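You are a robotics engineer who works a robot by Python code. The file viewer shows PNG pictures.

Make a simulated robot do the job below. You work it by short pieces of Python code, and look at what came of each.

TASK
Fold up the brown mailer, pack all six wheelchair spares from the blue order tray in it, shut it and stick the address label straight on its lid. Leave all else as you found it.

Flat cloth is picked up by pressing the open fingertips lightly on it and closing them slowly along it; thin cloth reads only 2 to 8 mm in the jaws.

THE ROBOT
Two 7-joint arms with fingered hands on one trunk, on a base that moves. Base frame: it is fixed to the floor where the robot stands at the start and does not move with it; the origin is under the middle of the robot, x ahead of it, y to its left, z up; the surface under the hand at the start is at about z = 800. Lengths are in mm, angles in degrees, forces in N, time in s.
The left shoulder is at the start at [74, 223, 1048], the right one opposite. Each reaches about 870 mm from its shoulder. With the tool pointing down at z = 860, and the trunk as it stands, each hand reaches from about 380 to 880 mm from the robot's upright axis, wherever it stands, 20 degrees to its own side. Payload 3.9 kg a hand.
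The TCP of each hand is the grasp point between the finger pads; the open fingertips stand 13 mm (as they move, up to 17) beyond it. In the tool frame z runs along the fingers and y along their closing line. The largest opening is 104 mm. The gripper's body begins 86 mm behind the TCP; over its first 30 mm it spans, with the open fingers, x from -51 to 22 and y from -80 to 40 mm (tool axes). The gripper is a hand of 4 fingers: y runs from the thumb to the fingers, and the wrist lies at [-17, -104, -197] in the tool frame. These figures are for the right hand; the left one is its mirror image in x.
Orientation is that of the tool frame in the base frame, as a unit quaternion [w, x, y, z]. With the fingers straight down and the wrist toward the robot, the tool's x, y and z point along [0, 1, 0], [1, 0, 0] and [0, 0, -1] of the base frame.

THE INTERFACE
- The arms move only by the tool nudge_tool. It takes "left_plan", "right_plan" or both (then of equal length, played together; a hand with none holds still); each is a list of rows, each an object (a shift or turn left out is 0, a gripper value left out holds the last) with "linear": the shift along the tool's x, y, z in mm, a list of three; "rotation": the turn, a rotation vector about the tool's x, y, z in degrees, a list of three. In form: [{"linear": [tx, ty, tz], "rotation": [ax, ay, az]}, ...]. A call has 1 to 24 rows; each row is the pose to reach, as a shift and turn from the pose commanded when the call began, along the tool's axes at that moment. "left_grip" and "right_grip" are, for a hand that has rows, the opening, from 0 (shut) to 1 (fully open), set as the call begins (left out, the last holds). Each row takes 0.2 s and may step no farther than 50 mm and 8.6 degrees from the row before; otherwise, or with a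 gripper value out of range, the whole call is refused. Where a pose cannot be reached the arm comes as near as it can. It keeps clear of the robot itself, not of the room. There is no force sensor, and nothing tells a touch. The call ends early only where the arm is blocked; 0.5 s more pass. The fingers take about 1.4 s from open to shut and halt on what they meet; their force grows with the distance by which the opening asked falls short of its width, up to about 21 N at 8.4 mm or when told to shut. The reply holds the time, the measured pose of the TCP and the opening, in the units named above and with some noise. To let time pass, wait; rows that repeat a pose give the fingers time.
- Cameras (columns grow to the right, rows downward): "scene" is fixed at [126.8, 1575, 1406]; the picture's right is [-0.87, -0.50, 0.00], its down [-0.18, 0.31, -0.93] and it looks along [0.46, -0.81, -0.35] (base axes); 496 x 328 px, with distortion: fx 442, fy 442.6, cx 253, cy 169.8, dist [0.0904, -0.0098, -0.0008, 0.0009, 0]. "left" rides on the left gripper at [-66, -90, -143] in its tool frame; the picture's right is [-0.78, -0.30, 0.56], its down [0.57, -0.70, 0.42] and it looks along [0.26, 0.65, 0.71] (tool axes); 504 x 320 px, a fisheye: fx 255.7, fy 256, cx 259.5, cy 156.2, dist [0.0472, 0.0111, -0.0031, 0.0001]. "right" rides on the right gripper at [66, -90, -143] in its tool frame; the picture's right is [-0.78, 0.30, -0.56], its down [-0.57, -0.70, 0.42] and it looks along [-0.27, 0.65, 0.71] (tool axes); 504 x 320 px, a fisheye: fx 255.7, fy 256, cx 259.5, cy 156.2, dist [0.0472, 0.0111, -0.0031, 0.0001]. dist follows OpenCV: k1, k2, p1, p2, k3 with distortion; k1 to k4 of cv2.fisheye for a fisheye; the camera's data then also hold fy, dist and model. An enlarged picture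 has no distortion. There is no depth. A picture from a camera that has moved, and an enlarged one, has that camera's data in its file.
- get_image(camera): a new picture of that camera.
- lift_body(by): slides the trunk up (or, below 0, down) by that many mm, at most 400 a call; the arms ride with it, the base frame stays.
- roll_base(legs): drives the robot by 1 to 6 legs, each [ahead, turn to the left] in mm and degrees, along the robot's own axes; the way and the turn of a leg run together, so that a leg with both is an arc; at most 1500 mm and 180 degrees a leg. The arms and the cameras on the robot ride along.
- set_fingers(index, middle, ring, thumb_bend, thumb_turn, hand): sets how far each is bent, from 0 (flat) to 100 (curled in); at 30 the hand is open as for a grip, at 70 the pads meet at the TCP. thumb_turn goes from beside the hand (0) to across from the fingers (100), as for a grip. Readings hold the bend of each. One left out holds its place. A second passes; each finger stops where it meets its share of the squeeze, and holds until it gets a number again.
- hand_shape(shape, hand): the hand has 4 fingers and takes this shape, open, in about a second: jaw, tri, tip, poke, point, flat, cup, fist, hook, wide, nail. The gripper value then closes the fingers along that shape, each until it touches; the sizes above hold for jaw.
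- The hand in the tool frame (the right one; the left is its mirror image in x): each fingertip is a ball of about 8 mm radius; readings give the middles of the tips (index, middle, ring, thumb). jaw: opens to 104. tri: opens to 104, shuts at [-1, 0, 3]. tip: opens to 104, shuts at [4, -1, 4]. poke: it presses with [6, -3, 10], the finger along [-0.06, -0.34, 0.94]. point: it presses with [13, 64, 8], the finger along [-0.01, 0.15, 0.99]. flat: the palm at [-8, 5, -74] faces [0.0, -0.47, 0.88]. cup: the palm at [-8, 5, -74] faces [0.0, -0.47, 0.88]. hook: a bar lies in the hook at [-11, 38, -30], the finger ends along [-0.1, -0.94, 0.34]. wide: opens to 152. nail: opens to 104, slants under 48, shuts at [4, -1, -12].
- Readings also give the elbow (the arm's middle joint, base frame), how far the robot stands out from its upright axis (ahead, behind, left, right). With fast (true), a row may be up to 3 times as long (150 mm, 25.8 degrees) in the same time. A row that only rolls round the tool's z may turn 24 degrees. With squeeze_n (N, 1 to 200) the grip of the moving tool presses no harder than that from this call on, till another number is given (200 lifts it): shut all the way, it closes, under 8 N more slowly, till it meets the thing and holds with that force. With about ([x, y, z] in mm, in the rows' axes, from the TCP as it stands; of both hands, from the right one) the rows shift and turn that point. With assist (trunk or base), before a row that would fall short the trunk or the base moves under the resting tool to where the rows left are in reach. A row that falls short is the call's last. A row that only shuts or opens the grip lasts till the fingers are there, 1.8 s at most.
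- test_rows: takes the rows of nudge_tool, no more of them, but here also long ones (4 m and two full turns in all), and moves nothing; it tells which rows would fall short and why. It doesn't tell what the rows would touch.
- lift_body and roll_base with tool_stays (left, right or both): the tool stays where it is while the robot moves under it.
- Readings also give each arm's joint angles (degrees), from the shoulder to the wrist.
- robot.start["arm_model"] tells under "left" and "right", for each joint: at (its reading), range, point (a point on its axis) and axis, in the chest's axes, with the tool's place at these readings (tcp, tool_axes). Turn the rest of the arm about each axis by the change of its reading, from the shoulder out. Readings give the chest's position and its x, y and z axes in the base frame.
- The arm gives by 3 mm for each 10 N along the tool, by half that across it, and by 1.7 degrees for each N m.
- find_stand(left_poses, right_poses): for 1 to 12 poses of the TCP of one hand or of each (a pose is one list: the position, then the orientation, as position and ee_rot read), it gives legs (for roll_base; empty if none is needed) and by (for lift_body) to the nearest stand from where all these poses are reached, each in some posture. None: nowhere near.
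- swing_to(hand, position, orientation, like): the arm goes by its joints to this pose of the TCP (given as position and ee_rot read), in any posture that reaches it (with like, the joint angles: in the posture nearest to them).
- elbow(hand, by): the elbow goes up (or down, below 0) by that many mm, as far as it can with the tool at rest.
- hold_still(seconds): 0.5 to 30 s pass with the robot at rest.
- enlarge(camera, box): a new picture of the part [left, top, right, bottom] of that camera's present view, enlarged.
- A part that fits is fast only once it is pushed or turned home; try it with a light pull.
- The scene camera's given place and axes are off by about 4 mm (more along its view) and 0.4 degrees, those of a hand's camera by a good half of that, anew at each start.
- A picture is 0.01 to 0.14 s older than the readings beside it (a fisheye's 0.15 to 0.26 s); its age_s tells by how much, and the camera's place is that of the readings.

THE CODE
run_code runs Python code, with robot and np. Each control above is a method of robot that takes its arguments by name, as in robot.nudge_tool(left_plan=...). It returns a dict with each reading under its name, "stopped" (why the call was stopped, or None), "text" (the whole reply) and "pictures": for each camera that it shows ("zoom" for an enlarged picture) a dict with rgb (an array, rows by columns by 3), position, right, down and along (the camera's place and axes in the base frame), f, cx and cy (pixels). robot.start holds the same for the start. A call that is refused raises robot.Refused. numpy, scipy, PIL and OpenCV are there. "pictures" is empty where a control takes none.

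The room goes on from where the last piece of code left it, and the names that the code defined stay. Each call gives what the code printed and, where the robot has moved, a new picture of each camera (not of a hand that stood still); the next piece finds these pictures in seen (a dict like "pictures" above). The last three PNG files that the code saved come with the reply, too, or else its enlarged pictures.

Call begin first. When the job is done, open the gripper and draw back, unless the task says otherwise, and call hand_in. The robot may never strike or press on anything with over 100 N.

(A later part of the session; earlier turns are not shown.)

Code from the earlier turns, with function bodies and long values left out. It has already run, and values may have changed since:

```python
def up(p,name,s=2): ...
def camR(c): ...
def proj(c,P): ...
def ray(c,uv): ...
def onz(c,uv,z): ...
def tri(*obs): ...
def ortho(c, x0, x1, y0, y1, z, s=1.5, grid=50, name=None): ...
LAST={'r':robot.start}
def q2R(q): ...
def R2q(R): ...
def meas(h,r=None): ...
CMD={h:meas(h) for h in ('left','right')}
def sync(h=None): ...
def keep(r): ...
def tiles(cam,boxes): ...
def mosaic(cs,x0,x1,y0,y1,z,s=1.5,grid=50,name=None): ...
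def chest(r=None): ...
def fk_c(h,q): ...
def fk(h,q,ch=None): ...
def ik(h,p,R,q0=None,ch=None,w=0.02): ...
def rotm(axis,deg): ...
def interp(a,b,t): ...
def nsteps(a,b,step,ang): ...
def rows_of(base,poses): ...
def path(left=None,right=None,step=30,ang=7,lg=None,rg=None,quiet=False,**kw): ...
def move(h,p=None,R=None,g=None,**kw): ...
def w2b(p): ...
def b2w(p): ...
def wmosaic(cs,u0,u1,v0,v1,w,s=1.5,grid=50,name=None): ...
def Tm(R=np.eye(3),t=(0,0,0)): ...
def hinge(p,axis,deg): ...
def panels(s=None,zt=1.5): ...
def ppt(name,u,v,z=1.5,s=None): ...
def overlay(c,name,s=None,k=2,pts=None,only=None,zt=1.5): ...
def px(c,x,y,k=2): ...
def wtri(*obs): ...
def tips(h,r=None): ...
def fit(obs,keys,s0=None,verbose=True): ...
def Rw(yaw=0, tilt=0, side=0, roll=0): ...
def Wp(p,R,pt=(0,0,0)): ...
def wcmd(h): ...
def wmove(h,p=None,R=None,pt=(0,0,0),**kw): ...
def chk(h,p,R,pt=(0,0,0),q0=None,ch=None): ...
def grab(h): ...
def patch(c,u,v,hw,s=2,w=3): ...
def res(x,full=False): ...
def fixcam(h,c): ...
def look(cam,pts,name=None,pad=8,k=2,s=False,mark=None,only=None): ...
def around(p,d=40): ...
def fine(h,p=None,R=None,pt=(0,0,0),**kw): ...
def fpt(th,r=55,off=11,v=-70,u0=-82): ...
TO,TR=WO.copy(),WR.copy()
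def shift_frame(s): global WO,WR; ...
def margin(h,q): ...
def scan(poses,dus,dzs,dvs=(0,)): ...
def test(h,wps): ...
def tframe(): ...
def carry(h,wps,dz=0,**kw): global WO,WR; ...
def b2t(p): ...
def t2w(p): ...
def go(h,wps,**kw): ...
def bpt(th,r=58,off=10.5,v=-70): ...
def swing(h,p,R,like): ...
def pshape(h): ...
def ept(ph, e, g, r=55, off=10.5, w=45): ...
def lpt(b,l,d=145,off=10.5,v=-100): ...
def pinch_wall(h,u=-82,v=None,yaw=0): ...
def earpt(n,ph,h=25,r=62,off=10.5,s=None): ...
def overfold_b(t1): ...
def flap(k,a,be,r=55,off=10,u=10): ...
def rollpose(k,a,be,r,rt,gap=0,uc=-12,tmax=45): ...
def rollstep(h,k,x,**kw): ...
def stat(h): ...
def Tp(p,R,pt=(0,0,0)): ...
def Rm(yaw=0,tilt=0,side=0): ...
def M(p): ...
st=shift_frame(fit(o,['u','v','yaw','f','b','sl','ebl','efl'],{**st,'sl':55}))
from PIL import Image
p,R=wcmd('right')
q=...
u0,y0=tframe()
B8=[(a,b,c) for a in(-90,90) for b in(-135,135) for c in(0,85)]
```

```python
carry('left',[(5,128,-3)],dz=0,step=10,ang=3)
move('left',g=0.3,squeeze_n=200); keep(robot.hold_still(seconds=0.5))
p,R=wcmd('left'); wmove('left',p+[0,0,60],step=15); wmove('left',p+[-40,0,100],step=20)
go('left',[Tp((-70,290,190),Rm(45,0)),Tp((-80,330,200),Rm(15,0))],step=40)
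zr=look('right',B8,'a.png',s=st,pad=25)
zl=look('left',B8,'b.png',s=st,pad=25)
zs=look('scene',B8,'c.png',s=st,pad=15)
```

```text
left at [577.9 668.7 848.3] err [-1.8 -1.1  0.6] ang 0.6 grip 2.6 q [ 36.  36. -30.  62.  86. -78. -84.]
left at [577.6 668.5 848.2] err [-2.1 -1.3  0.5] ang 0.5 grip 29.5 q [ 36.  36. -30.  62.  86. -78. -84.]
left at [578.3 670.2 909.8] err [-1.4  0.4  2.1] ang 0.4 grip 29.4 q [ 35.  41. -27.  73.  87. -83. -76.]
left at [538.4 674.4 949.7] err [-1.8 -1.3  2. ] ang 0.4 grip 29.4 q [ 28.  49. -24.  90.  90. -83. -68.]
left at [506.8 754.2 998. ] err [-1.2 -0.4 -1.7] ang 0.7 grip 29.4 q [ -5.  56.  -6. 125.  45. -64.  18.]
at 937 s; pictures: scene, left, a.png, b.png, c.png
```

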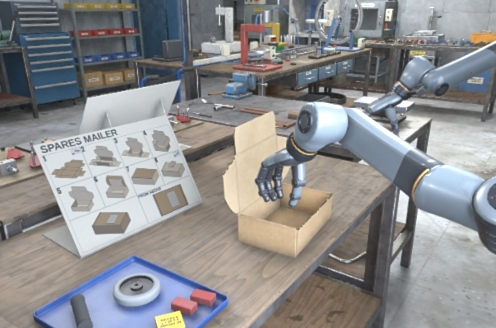

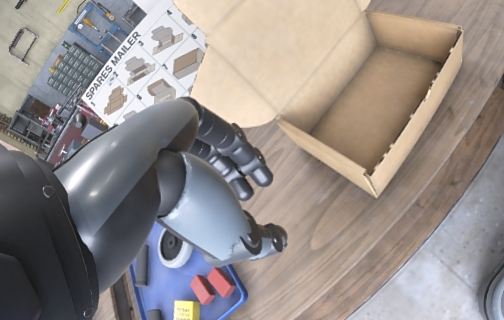

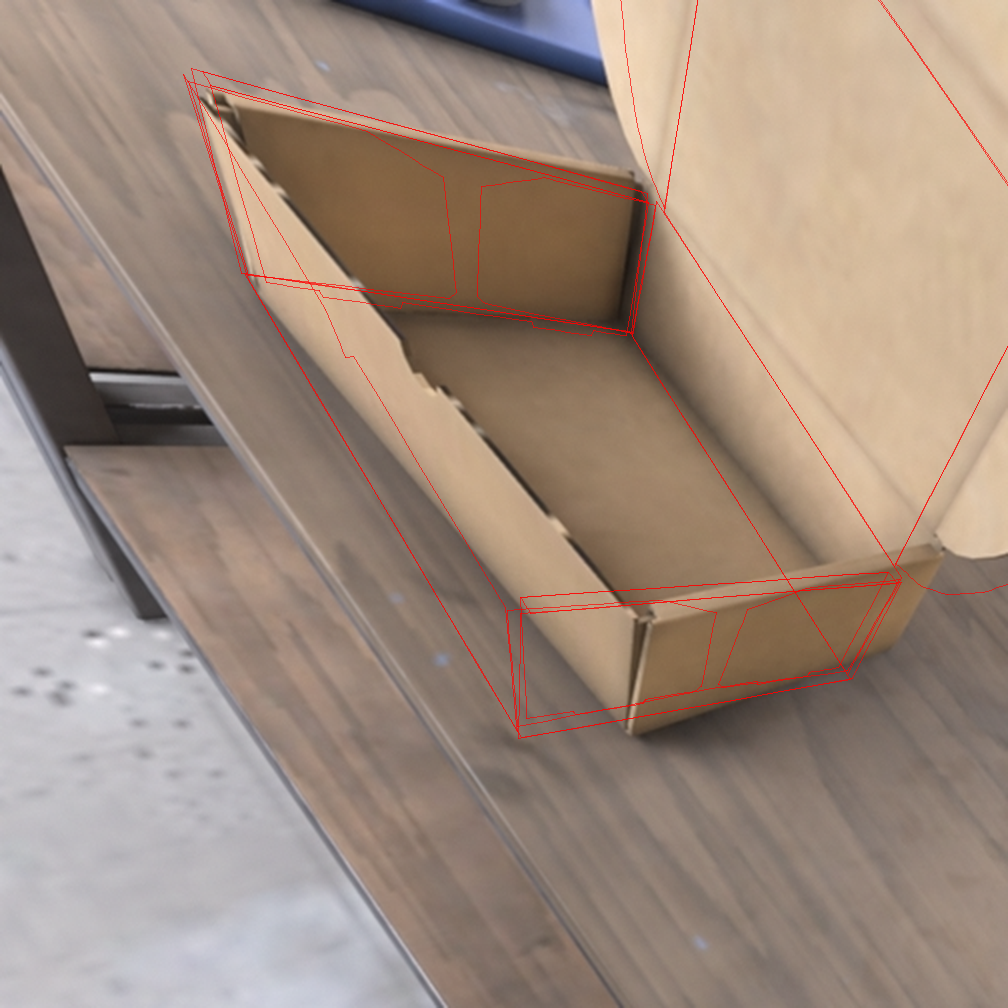

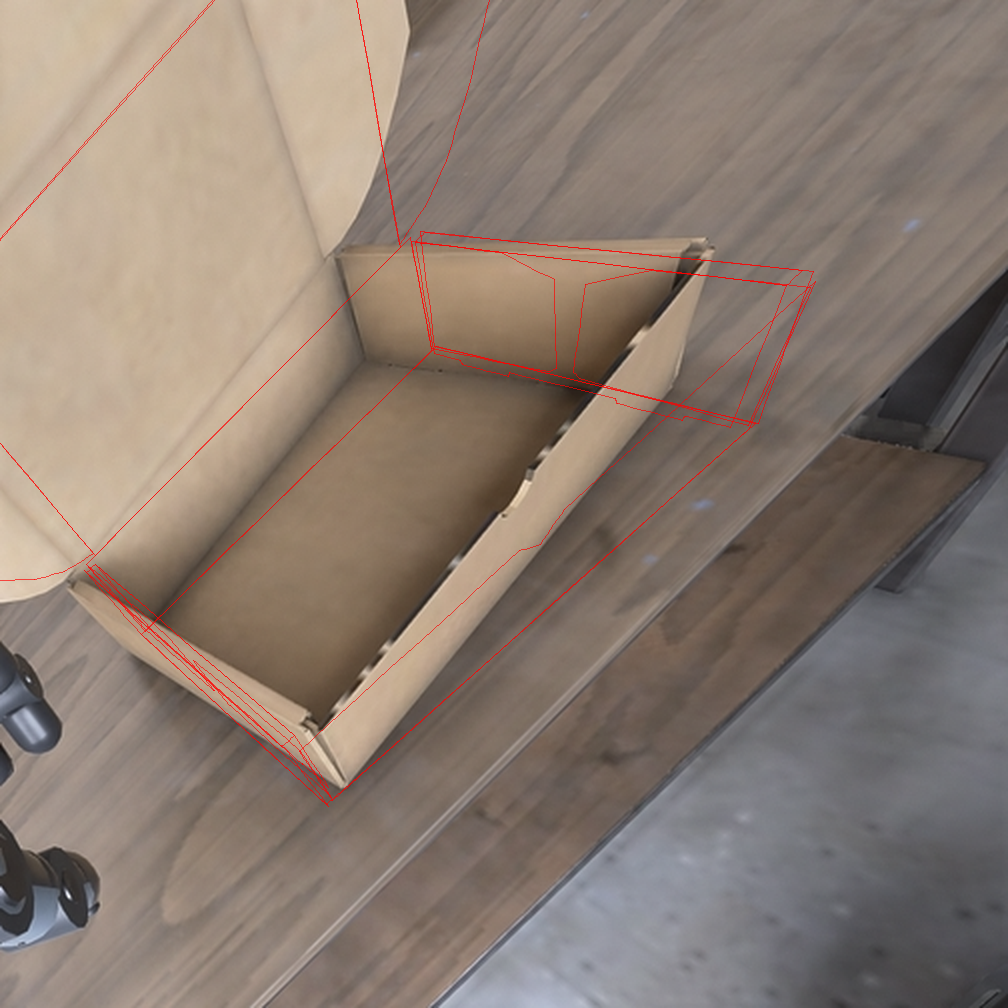

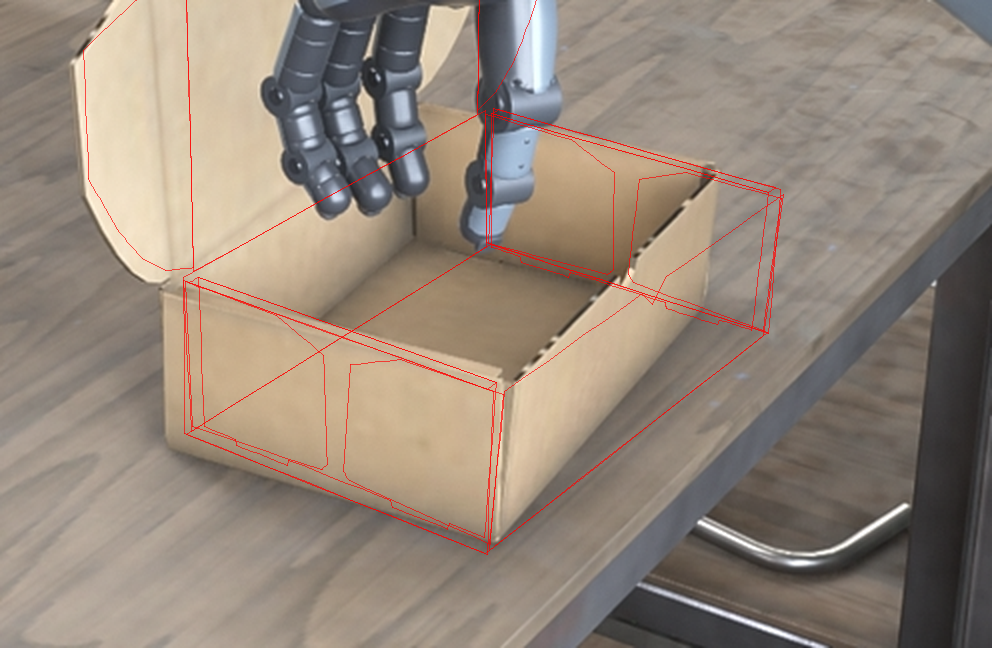

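```python
obs=[(zr,632,734,'sr',-83,-128.5,0),(zr,650,622,'sr',-83,-207,0),(zr,940,548,'sr',83,-207,0),
     (zl,344,787,'sl',-83,128.5,0),(zl,72,580,'sl',83,207,0),(zs,495,545,'sl',-83,128.5,0),(zs,168,447,'sl',83,128.5,0)]
st=shift_frame(fit(obs,['u','v','yaw'],st))
overlay(zl,'a.png',st)
def T2b(p): return TO+np.asarray(p,float)@TR.T
def b2T(p): return (np.asarray(p,float)-TO)@TR
go('left',[Tp((-60,470,200),Rm(-10,5)),Tp((-30,640,170),Rm(-10,10))],step=40)
p=robot.get_image(camera='left')['pictures']['left']
Image.fromarray(p['rgb']).resize((1008,640),Image.LANCZOS).save('b.png')
```

```text
{'u': 19.9, 'v': 1.9, 'yaw': 8.5} res [2.5 1.4 5.2 2.1 5.4 1.2 1.2]
box in table frame [ 25.  128.9   0. ] yaw 5.5
left at [ 584.1 1060.   970. ] err [-3.4  1.6  0.3] ang 0.4 grip 29.4 q [ -1.  58.   7.  82.  58. -44.  -0.]
at 943 s; pictures: scene, left, a.png, b.png
```

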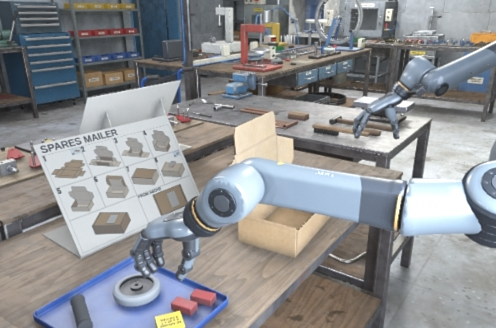

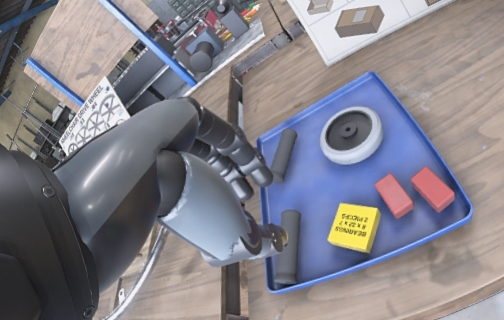

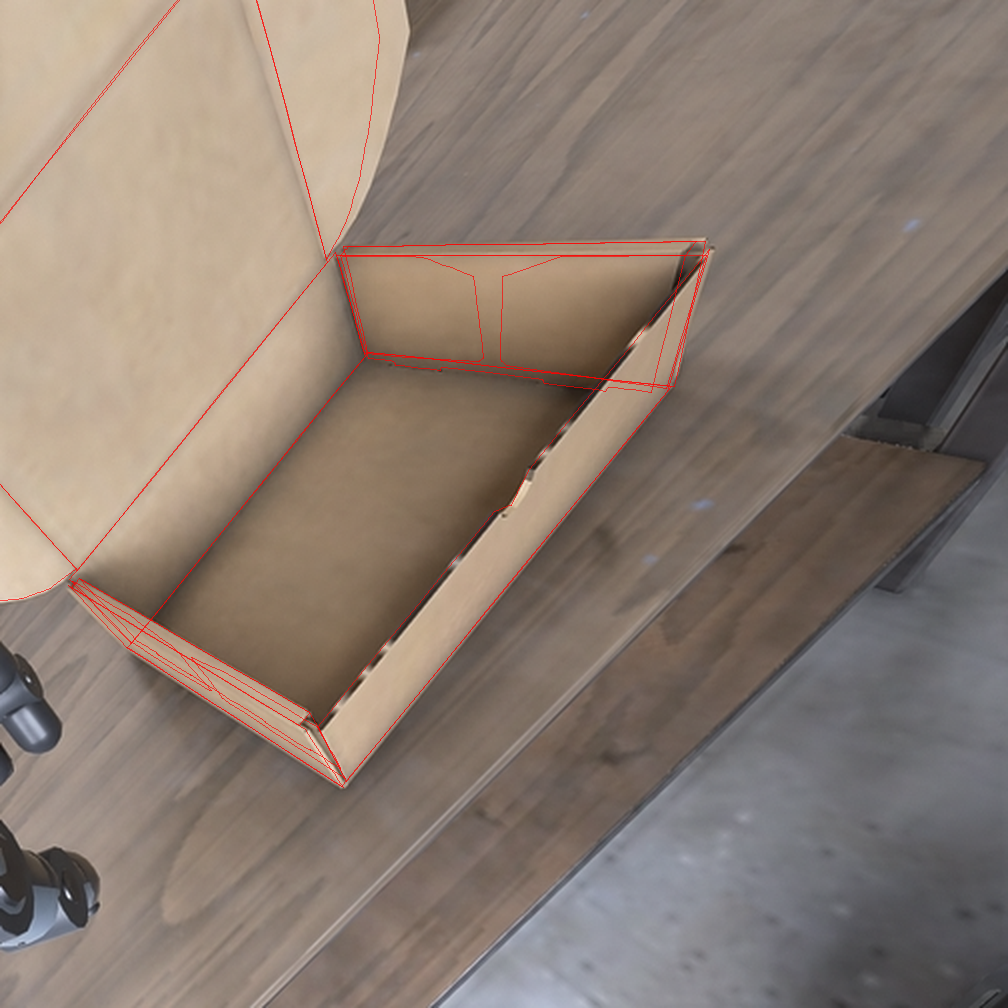

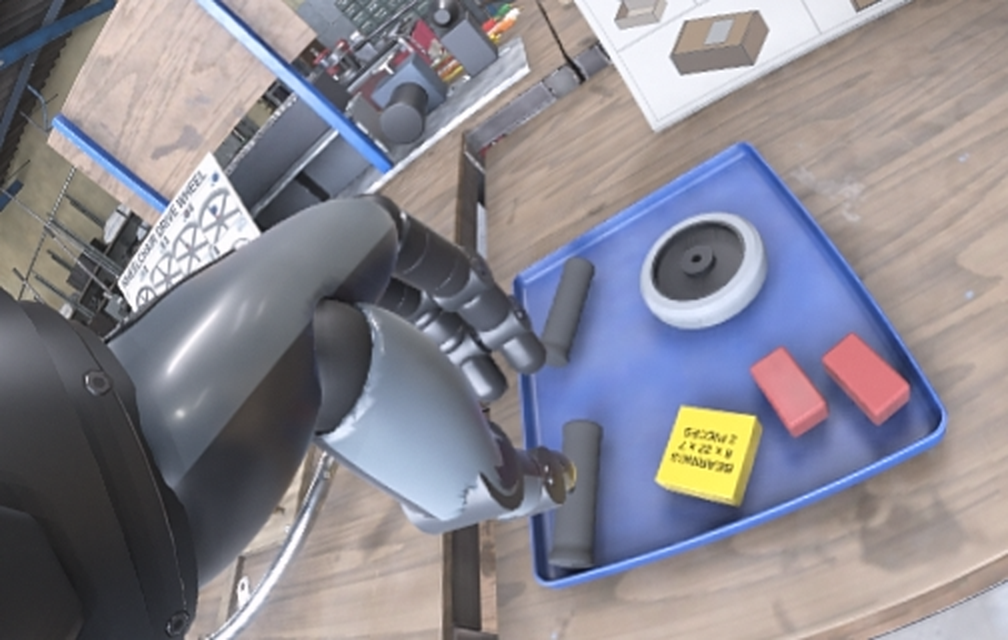

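```python
def zoom(cam,box,name=None,k=2):
    z=fixcam(cam,robot.enlarge(camera=cam,box=[int(x) for x in box])['pictures']['zoom'])
    if name: overlay(z,name,False,k)
    return z
t1=zoom('left',(250,60,490,300),'a.png')
t1a=zoom('left',(310,90,400,180))
t1b=zoom('left',(320,150,470,270))
go('left',[Tp((20,740,170),Rm(-10,15))],step=40)
p=robot.get_image(camera='left')['pictures']['left']
Image.fromarray(p['rgb']).resize((1008,640),Image.LANCZOS).save('c.png')
t2=zoom('left',(270,80,504,314),'b.png')
```

```text
left at [ 643.8 1151.   968.3] err [-3.  -2.1 -1.4] ang 0.4 grip 29.4 q [ 38.  58.  -3.  26.  84. -42. -47.]
at 950 s; pictures: scene, left, a.png, c.png, b.png
```

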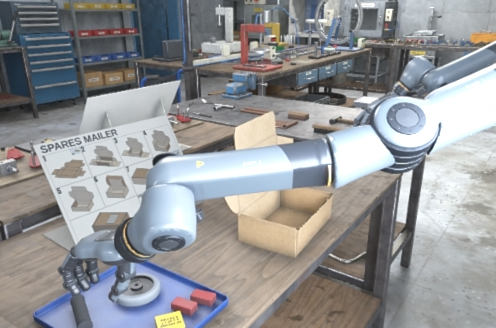

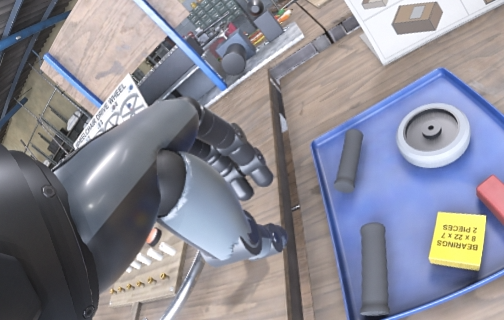

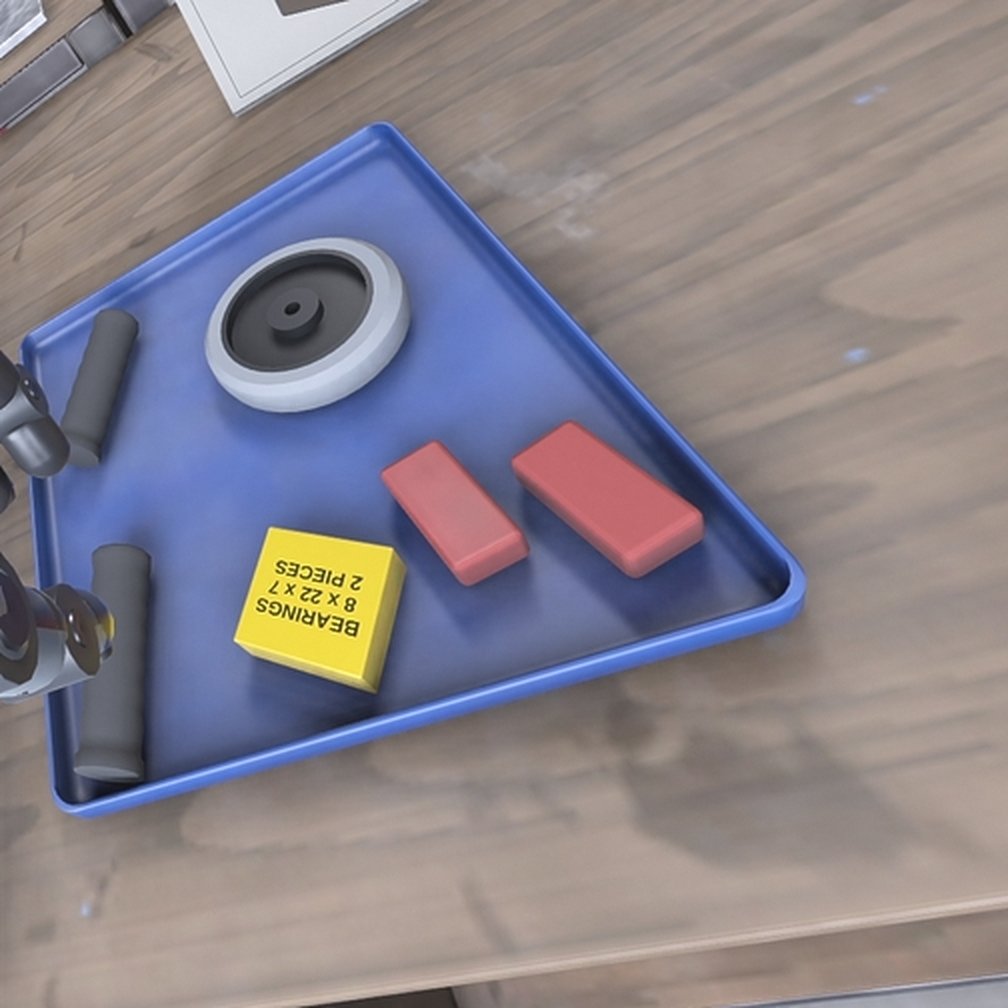

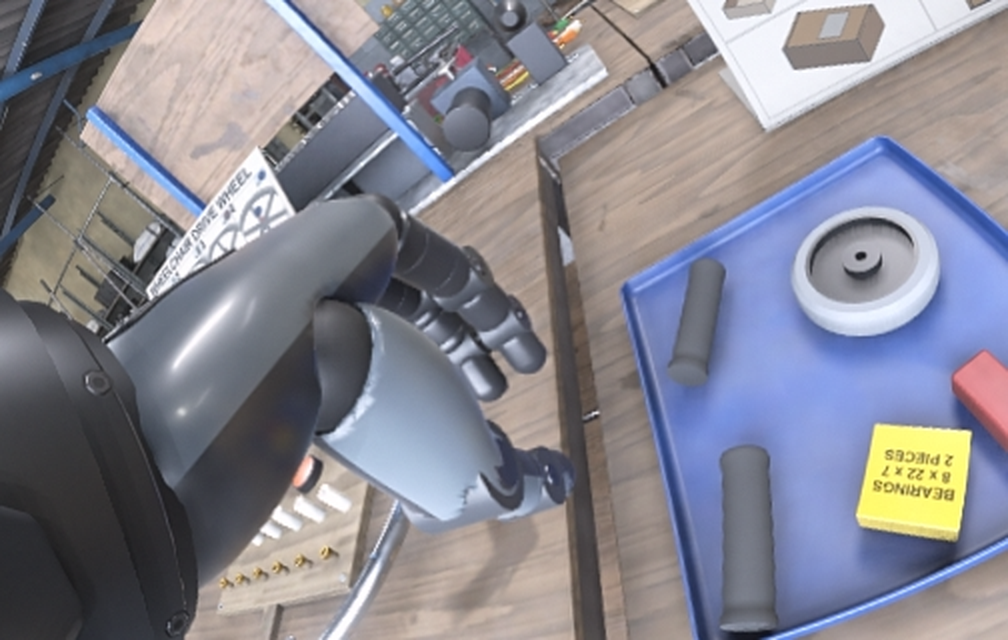

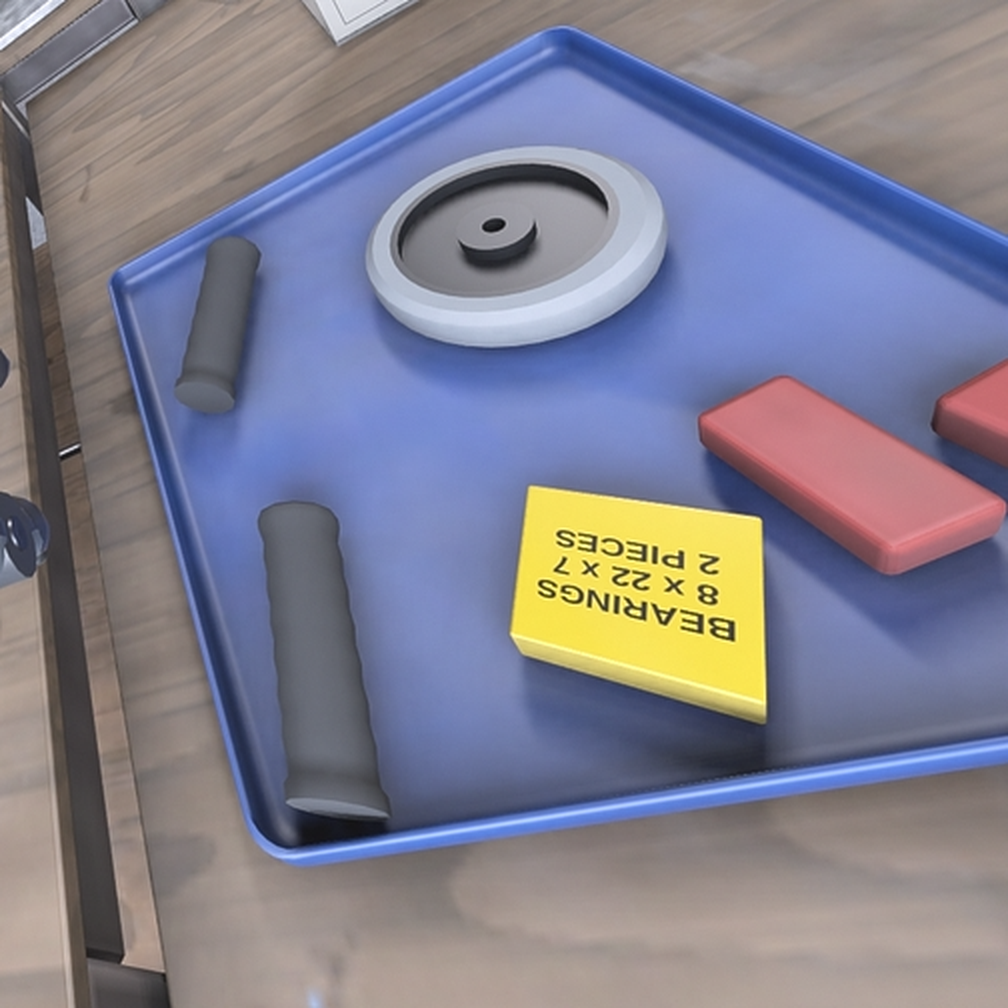

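```python
def ttri(*o):
    P,e=tri(*o); return b2T(P).round(1),np.round(e,1)
for n,a,b in [('y1',(272,528),(528,488)),('y2',(392,547),(761,518)),('y3',(236,640),(511,635)),('y4',(361,678),(765,708)),('hub',(292,309),(494,226)),
   ('r1',(436,443),(782,377)),('r2',(384,470),(701,415)),('r3',(462,565),(890,548)),('r4',(523,535),(1000,505)),('trayFR',(380,124),(560,27)),('trayNL',(70,812),(280,860)),
   ('g1cap',(110,772),(337,808)),('g1end',(122,546),(298,503)),('g2end',(120,310),(236,238)),('g2cap',(84,455),(207,398))]:
    print(n,*ttri(px(t1,*a),px(t2,*b)))
def tmosaic(cs,u0,u1,v0,v1,w,s=1.5,grid=50,name=None):
    cs2=[]
    for c in cs:
        d=dict(c); d['position']=b2T(c['position'])
        for k in ('right','down','along'): d[k]=np.array(c[k])@TR
        cs2.append(d)
    return mosaic(cs2,u0,u1,v0,v1,w,s,grid,name)
tmosaic([t1],-80,320,440,800,22,2.5,50,'a.png')
tmosaic([t2],-80,320,440,800,18,2.5,50,'b.png')
print(b2T(t1['position']),b2T(t2['position']))
```

```text
y1 [ 36.5 622.1  18.8] [0.2 0.2]
y2 [  7.2 581.2  23.8] [0.2 0.2]
y3 [ -5.2 649.2  21.1] [0.1 0.1]
y4 [-33.4 608.7  22.4] [0.4 0.4]
hub [140.1 576.3  27. ] [0.2 0.2]
r1 [ 44.2 550.4  19.7] [0.4 0.4]
r2 [ 41.4 572.   19.6] [0.1 0.1]
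r3 [ -4.1 563.2  15.8] [0.3 0.3]
r4 [ -1.6 541.3  17.5] [0.1 0.1]
trayFR [244.4 493.6  20.5] [0.2 0.2]
trayNL [-48.4 736.9  17.1] [0.3 0.3]
g1cap [-38.5 715.   18.8] [0.2 0.2]
g1end [ 54.9 690.8  24.1] [0.2 0.2]
g2end [216.9 667.4  21.5] [0.2 0.2]
g2cap [135.5 714.9   5.8] [0. 0.]
[-135.4  554.8  294.3] [-94.6 650.7 282.7]
at 950 s; pictures: a.png, b.png
```

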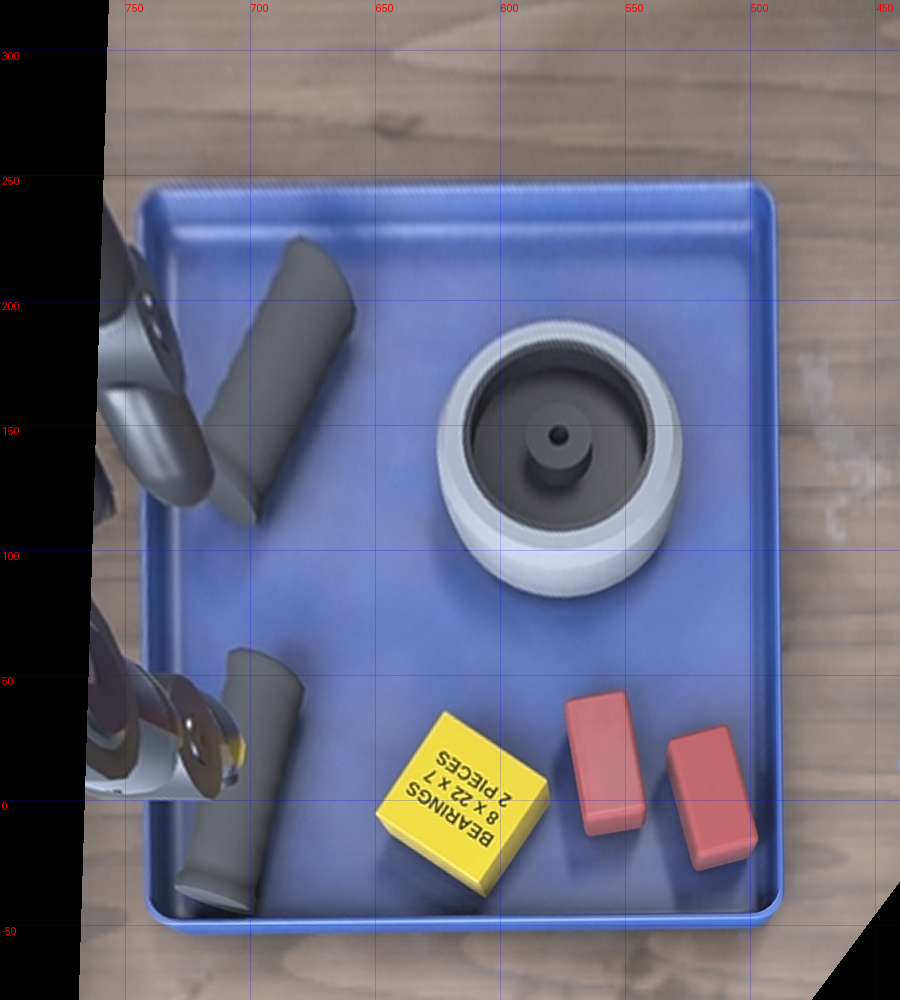

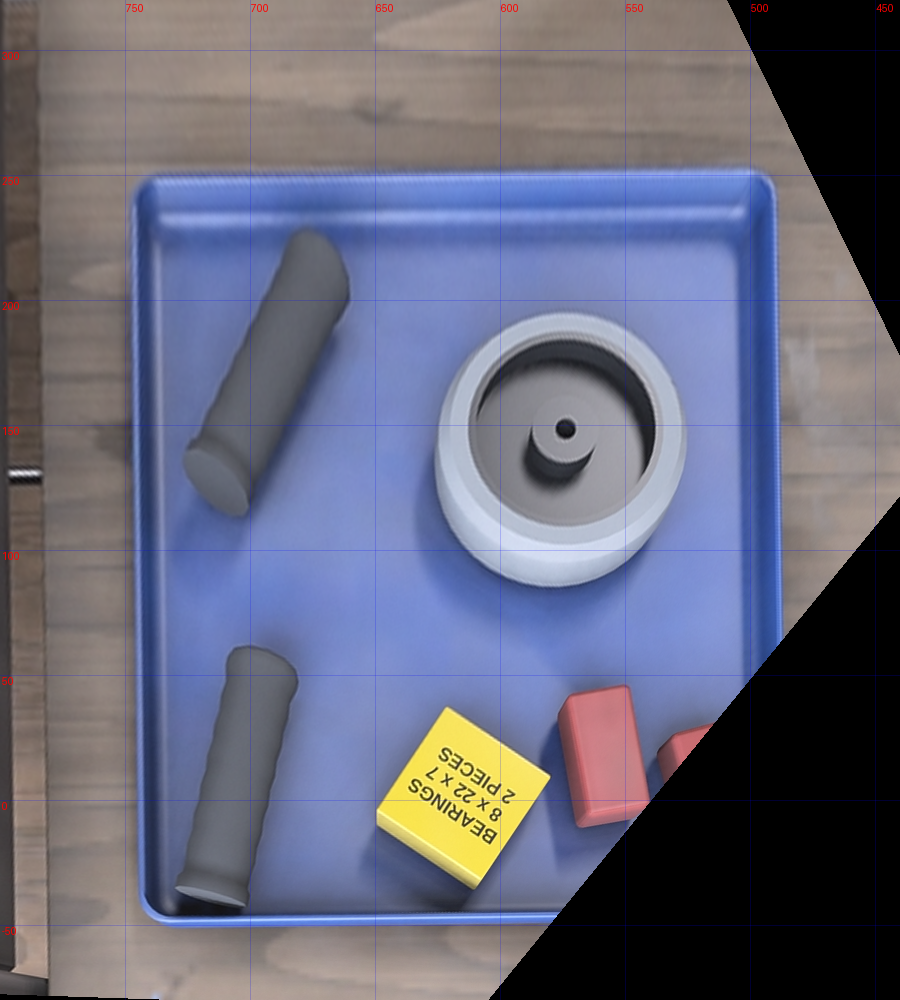

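```python
go('left',[Tp((-60,560,200),Rm(-10,10)),Tp((-150,380,200),Rm(0,0))],step=45)
poses=[('wheel',Tp((140,576,15),Rw(0))),('red',Tp((6,514,12),Rw(14))),('yel',Tp((1,615,12),Rw(-35))),('g1',Tp((15,702,14),Rw(77))),('g2',Tp((170,692,14),Rw(63))),
       ('pw',Wp((18,42,15),Rw(-85))),('pg',Wp((18,-85,15),Rw(-90))),('pr',Wp((18,-90,15),Rw(0)))]
def stand(u,v,hd,dz=0):
    c,C=chest(); return (np.r_[T2b((u,v,0))[:2],c[2]+dz],TR@rotm([0,0,1],hd))
for S in [(-589,44,0,0),(-481,106,10,0),(-481,106,10,-100),(-480,200,10,0),(-480,200,0,-80),(-480,200,10,-80),(-480,280,0,-60)]:
    ch=stand(*S); out=[]
    for n,(p,R) in poses:
        q,e1,e2=ik('left',p,R,q0=[10,40,-20,90,50,-60,0],ch=ch); out.append('%s %.0f/%.0f'%(n,e1+3*e2,margin('left',q)))
    print(S,' | '.join(out))
```

```text
left at [441.  809.2 998.5] err [-2.1 -1.9 -1.2] ang 0.5 grip 29.4 q [-31.  73.   4. 135.  38. -52.  44.]
(-589, 44, 0, 0) wheel 61/19 | red 0/59 | yel 30/19 | g1 19/19 | g2 133/10 | pw 0/42 | pg 3/19 | pr 0/25
(-481, 106, 10, 0) wheel 0/48 | red 0/49 | yel 0/55 | g1 0/49 | g2 37/17 | pw 0/39 | pg 0/21 | pr 0/16
(-481, 106, 10, -100) wheel 0/61 | red 0/36 | yel 0/47 | g1 0/34 | g2 0/20 | pw 0/42 | pg 0/28 | pr 0/16
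(-480, 200, 10, 0) wheel 0/49 | red 0/43 | yel 0/58 | g1 0/39 | g2 2/18 | pw 0/29 | pg 0/3 | pr 0/2
(-480, 200, 0, -80) wheel 0/56 | red 0/28 | yel 0/41 | g1 0/27 | g2 0/44 | pw 0/45 | pg 0/27 | pr 0/17
(-480, 200, 10, -80) wheel 0/54 | red 0/34 | yel 0/46 | g1 0/27 | g2 0/43 | pw 0/34 | pg 0/13 | pr 0/5
(-480, 280, 0, -60) wheel 0/54 | red 0/30 | yel 0/34 | g1 0/23 | g2 0/39 | pw 0/34 | pg 0/11 | pr 0/2
at 956 s; pictures: scene, left
```

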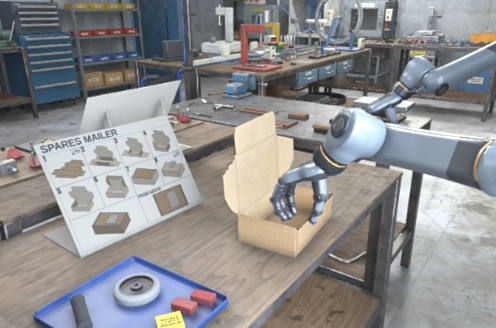

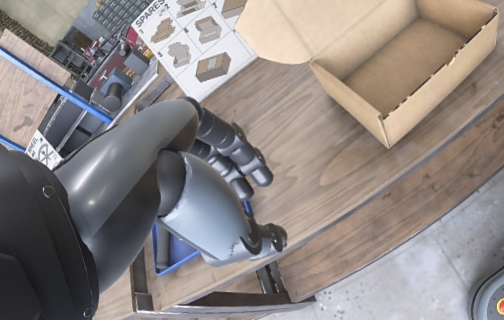

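```python
go('right',[Tp((-190,-230,190),Rw(15,0))],step=40)
print(LAST['r']['stands out'], b2T(LAST['r']['right_elbow']), b2T(LAST['r']['left_elbow']))
def rpose():
    x,y,hd=LAST['r']['robot x, y, heading']; return b2T((x,y,TO[2]))[:2].round(1), round(hd+5.5,1)
r=keep(robot.roll_base(legs=[[0,44]])); print(r['stopped'],rpose())
r=keep(robot.roll_base(legs=[[150,0]])); print(r['stopped'],rpose())
sync('left'); sync('right')
```

```text
right at [344.9 210.  988.9] err [ 0.1  2.3 -0.8] ang 0.1 grip 94.0 q [-21.  15.  -8. 144.  15. -84.  -1.]
[498.0, 235.0, 574.0, 353.0] [-603.9 -280.1  237.1] [-583.9  511.5  433.3]
None (array([-589.7,   19.3]), 43.9)
None (array([-483.7,  116.2]), 44.1)
at 967 s; pictures: scene, right, left
```

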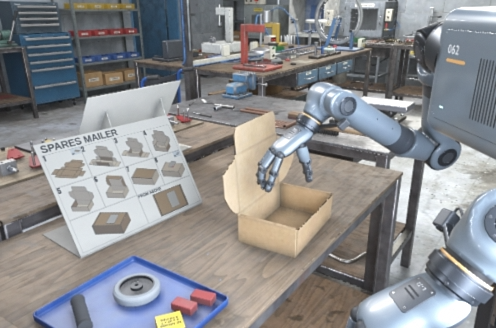

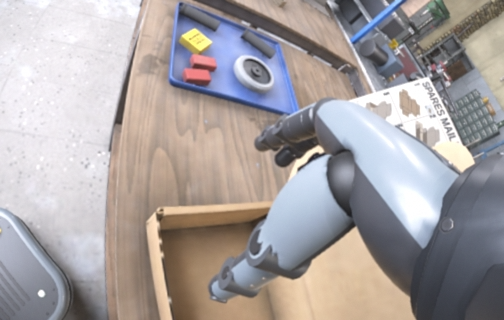

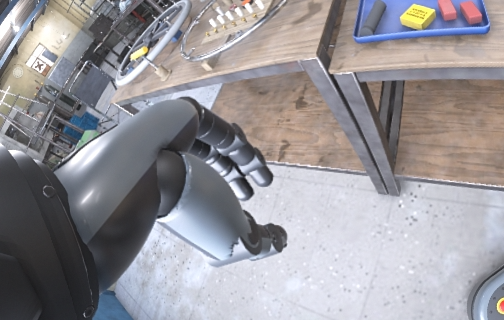

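```python
r=keep(robot.roll_base(legs=[[0,-39]])); print(r['stopped'],rpose())
sync('left'); sync('right')
print(b2T(meas('left')[0]),b2T(meas('right')[0]),b2T(chest()[0]))
for dz in (0,-50,-100,-140):
    c,C=chest(); ch=(c+[0,0,dz],C); out=[]
    for n,(p,R) in poses:
        q,e1,e2=ik('left',p,R,q0=[10,40,-20,90,50,-60,0],ch=ch); out.append('%s %.0f/%.0f'%(n,e1+3*e2,margin('left',q)))
    print(dz,' | '.join(out))
r=keep(robot.hand_shape(shape='wide',hand='left')); print(r['left_fingertips'],r['left_grip_width'],r['left_bend'])
for g in (0.8,0.72,0.62):
    move('left',g=g,quiet=True); r=keep(robot.hold_still(seconds=0.5)); print(g,r['left_fingertips'],r['left_grip_width'],r['left_bend'])
```

```text
None (array([-481.9,  120.9]), 5.1)
[-82.6 523.9 198.9] [-63.8 -85.8 187.8] [-483.3  117.5  506.4]
0 wheel 0/57 | red 0/48 | yel 0/56 | g1 0/47 | g2 19/19 | pw 0/43 | pg 0/26 | pr 0/18
-50 wheel 0/62 | red 0/39 | yel 0/52 | g1 0/39 | g2 0/18 | pw 0/47 | pg 0/30 | pr 0/21
-100 wheel 0/60 | red 0/32 | yel 0/48 | g1 0/32 | g2 0/38 | pw 0/43 | pg 0/33 | pr 0/19
-140 wheel 0/56 | red 0/27 | yel 0/44 | g1 0/27 | g2 0/46 | pw 0/40 | pg 0/34 | pr 0/19
[[-15.2, 81.9, -14.3], [11.1, 83.0, -12.0], [37.9, 80.7, -15.2], [-0.4, -79.7, -10.7]] 145.0 [14.0, 16.0, 15.0, 0.0, 96.0]
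0.8 [[-13.3, 67.0, -2.9], [11.3, 67.9, -1.2], [35.4, 69.1, -4.9], [0.4, -68.4, -3.7]] 122.9 [26.0, 26.0, 24.0, 0.0, 97.0]
0.72 [[-13.7, 61.3, 1.8], [10.6, 62.8, 2.2], [34.8, 62.1, -1.3], [0.2, -62.8, -0.1]] 109.1 [29.0, 29.0, 28.0, 38.0, 97.0]
0.62 [[-11.1, 49.3, 5.2], [11.4, 55.0, 4.1], [33.3, 55.4, 0.1], [-1.1, -56.3, 1.5]] 93.6 [35.0, 34.0, 34.0, 34.0, 98.0]
at 982 s; pictures: scene, right, left
```

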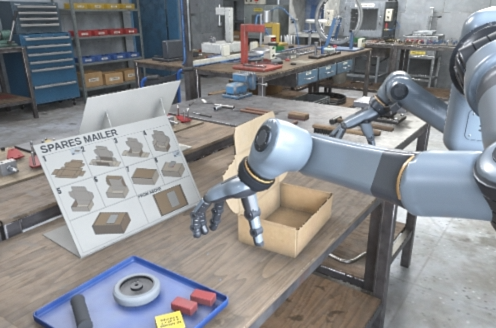

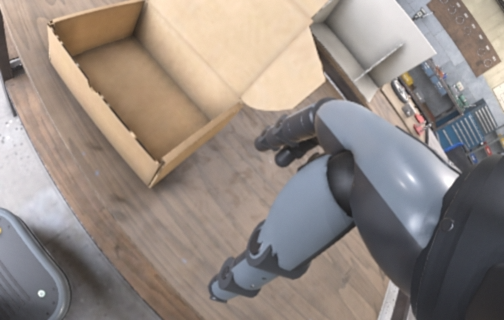

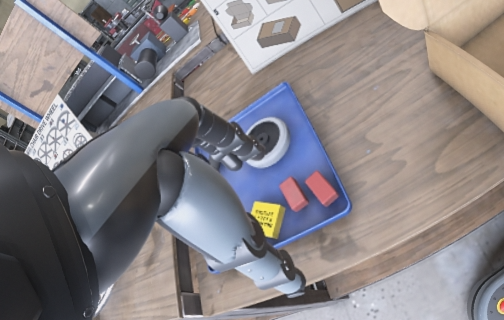

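```python
r=keep(robot.lift_body(by=-70)); print(r['stopped']); sync('left'); sync('right')
def tlook(cam,pts,name=None,pad=8,mark=None,k=2):
    f=lambda P:[b2w(T2b(p)) for p in P]
    return look(cam,f(pts),name,pad,k,False,f(mark) if mark is not None else None)
def ttips(h): return b2T(w2b(tips(h))).round(1)
def circ(u,v,w,r,n=12): return [(u+r*np.cos(a),v+r*np.sin(a),w) for a in np.arange(n)*2*np.pi/n]
go('left',[Tp((60,600,110),Rw(0))],step=40,lg=0.82)
z1=tlook('left',circ(140,576,15,70),'a.png',mark=circ(140,576,15,50)+[(140,576,27)])
go('left',[Tp((140,572,75),Rw(0))],step=30)
z2=tlook('left',circ(140,576,15,70),'b.png',mark=circ(140,576,15,50)+[(140,576,27)])
z3=tlook('scene',circ(140,576,15,90)+circ(140,576,100,90),'c.png',mark=circ(140,576,15,50)+[(140,576,27)])
print(ttips('left'))
```

```text
None
left at [ 672.  1009.4  909.5] err [-1.2 -0.5 -0.2] ang 0.4 grip 123.1 q [ 10.  71. -21. 101.  58. -48.  20.]
left at [747.8 974.7 875.4] err [-2.4  0.3  0.7] ang 0.2 grip 123.1 q [ 27.  57. -31.  83.  53. -50.  16.]
[[206.3 558.6  78.5]
 [208.  582.9  78.2]
 [207.1 607.2  81.8]
 [ 67.9 572.   79.9]]
at 993 s; pictures: scene, right, left, a.png, b.png, c.png
```

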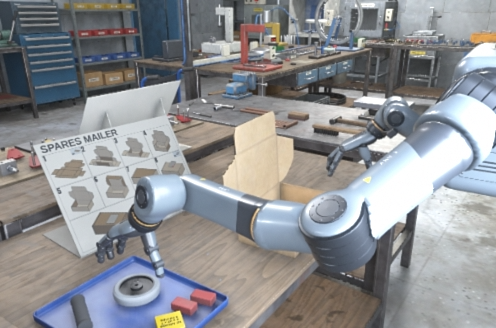

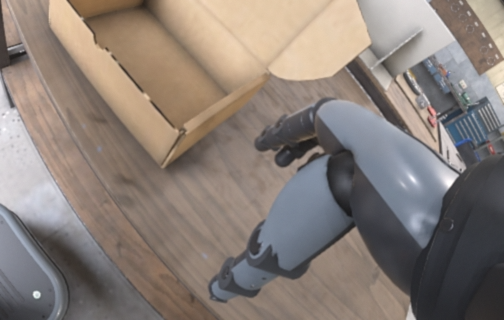

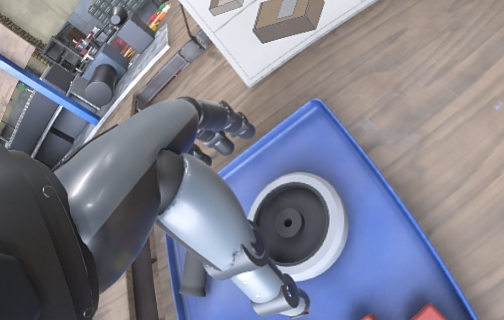

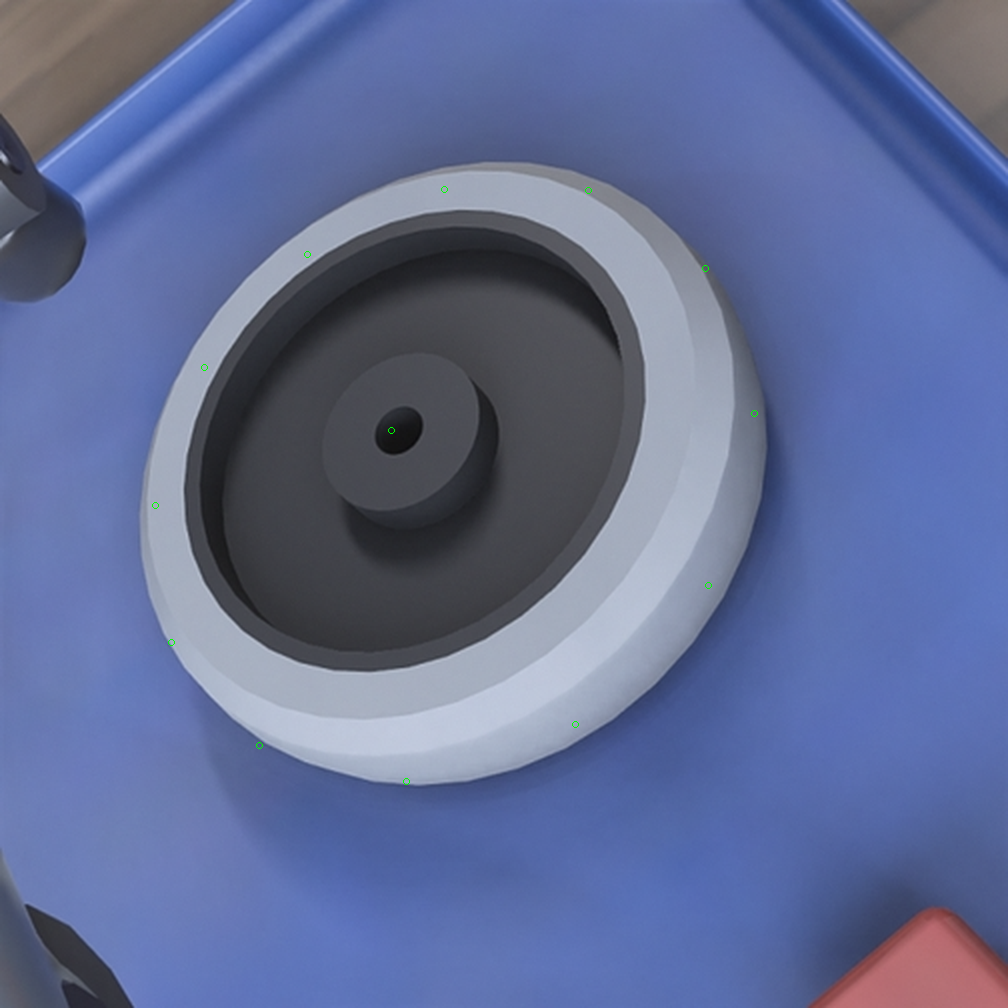

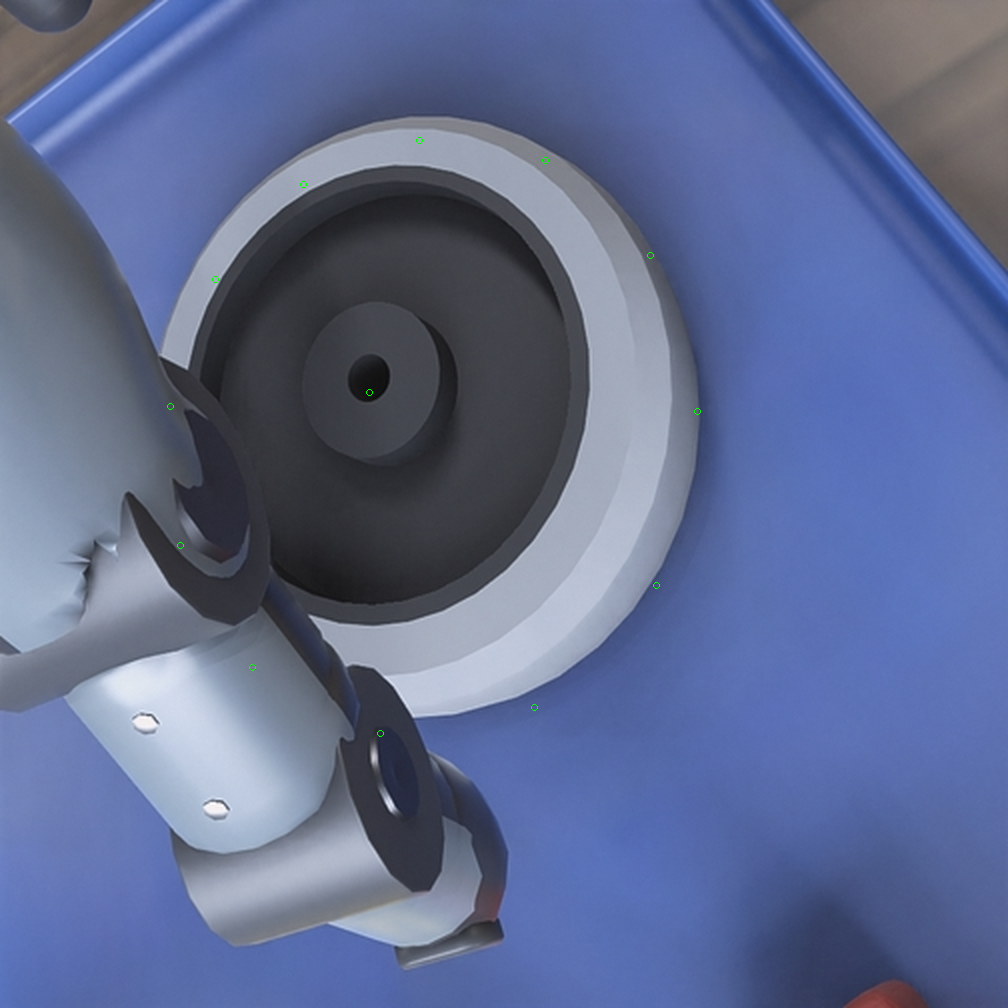

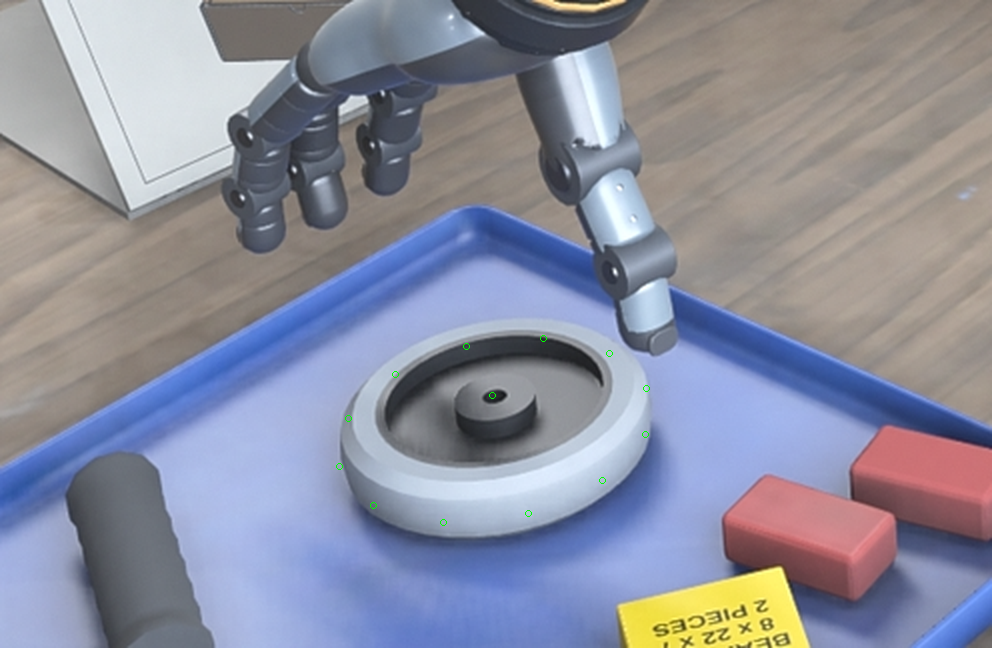

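```python
def tmove(h,p,R,pt=(0,0,0),**kw): return move(h,*Tp(p,R,pt),**kw)
def tfine(h,p,R,pt=(0,0,0),**kw):
    tmove(h,p,R,pt,quiet=True,**kw); tgt=CMD[h]; keep(robot.hold_still(seconds=0.5)); sync(h); return move(h,*tgt)
tfine('left',(141,572,40),Rw(0),step=20)
tmove('left',(141,572,17.5),Rw(0),step=10); print(ttips('left'))
move('left',g=0,squeeze_n=14); keep(robot.hold_still(seconds=0.5)); print(ttips('left'),LAST['r']['left_fingertips'])
tmove('left',(141,572,45),Rw(0),step=8); print(LAST['r']['left_fingertips'], b2T(LAST['r']['left_elbow']))
z3=tlook('scene',circ(140,576,15,90)+circ(140,576,100,90),'c.png',mark=circ(140,576,42.5,50)+[(140,576,54.5)])
```

```text
left at [751.2 974.1 840.1] err [ 0.  -0.2  0.4] ang 0.2 grip 123.1 q [ 28.  53. -33.  78.  51. -46.  15.]
left at [752.4 974.5 816.7] err [ 1.2  0.2 -0.5] ang 0.1 grip 123.1 q [ 27.  51. -34.  74.  50. -43.  14.]
[[210.9 559.   19.8]
 [212.6 583.4  19.5]
 [211.6 607.7  23.1]
 [ 72.5 572.   21.2]]
left at [752.2 974.5 819.3] err [1.  0.2 2.1] ang 0.2 grip 90.9 q [ 27.  51. -34.  74.  50. -44.  14.]
[[190.8 560.2  14.4]
 [193.2 583.   16.2]
 [186.4 605.5  18.9]
 [ 81.8 571.8  18.4]] [[-11.7, 50.1, 5.0], [11.1, 52.5, 3.2], [33.6, 45.7, 0.5], [0.0, -58.9, 1.4]]
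left at [749.4 974.9 845.8] err [-1.8  0.6  1.1] ang 0.2 grip 96.4 q [ 27.  54. -32.  79.  51. -47.  15.]
[[-10.5, 49.5, 4.1], [11.1, 52.5, 3.2], [33.2, 44.6, -0.8], [-0.8, -57.1, 1.7]] [-311.8  569.6  292.7]
at 1004 s; pictures: scene, left, c.png
```

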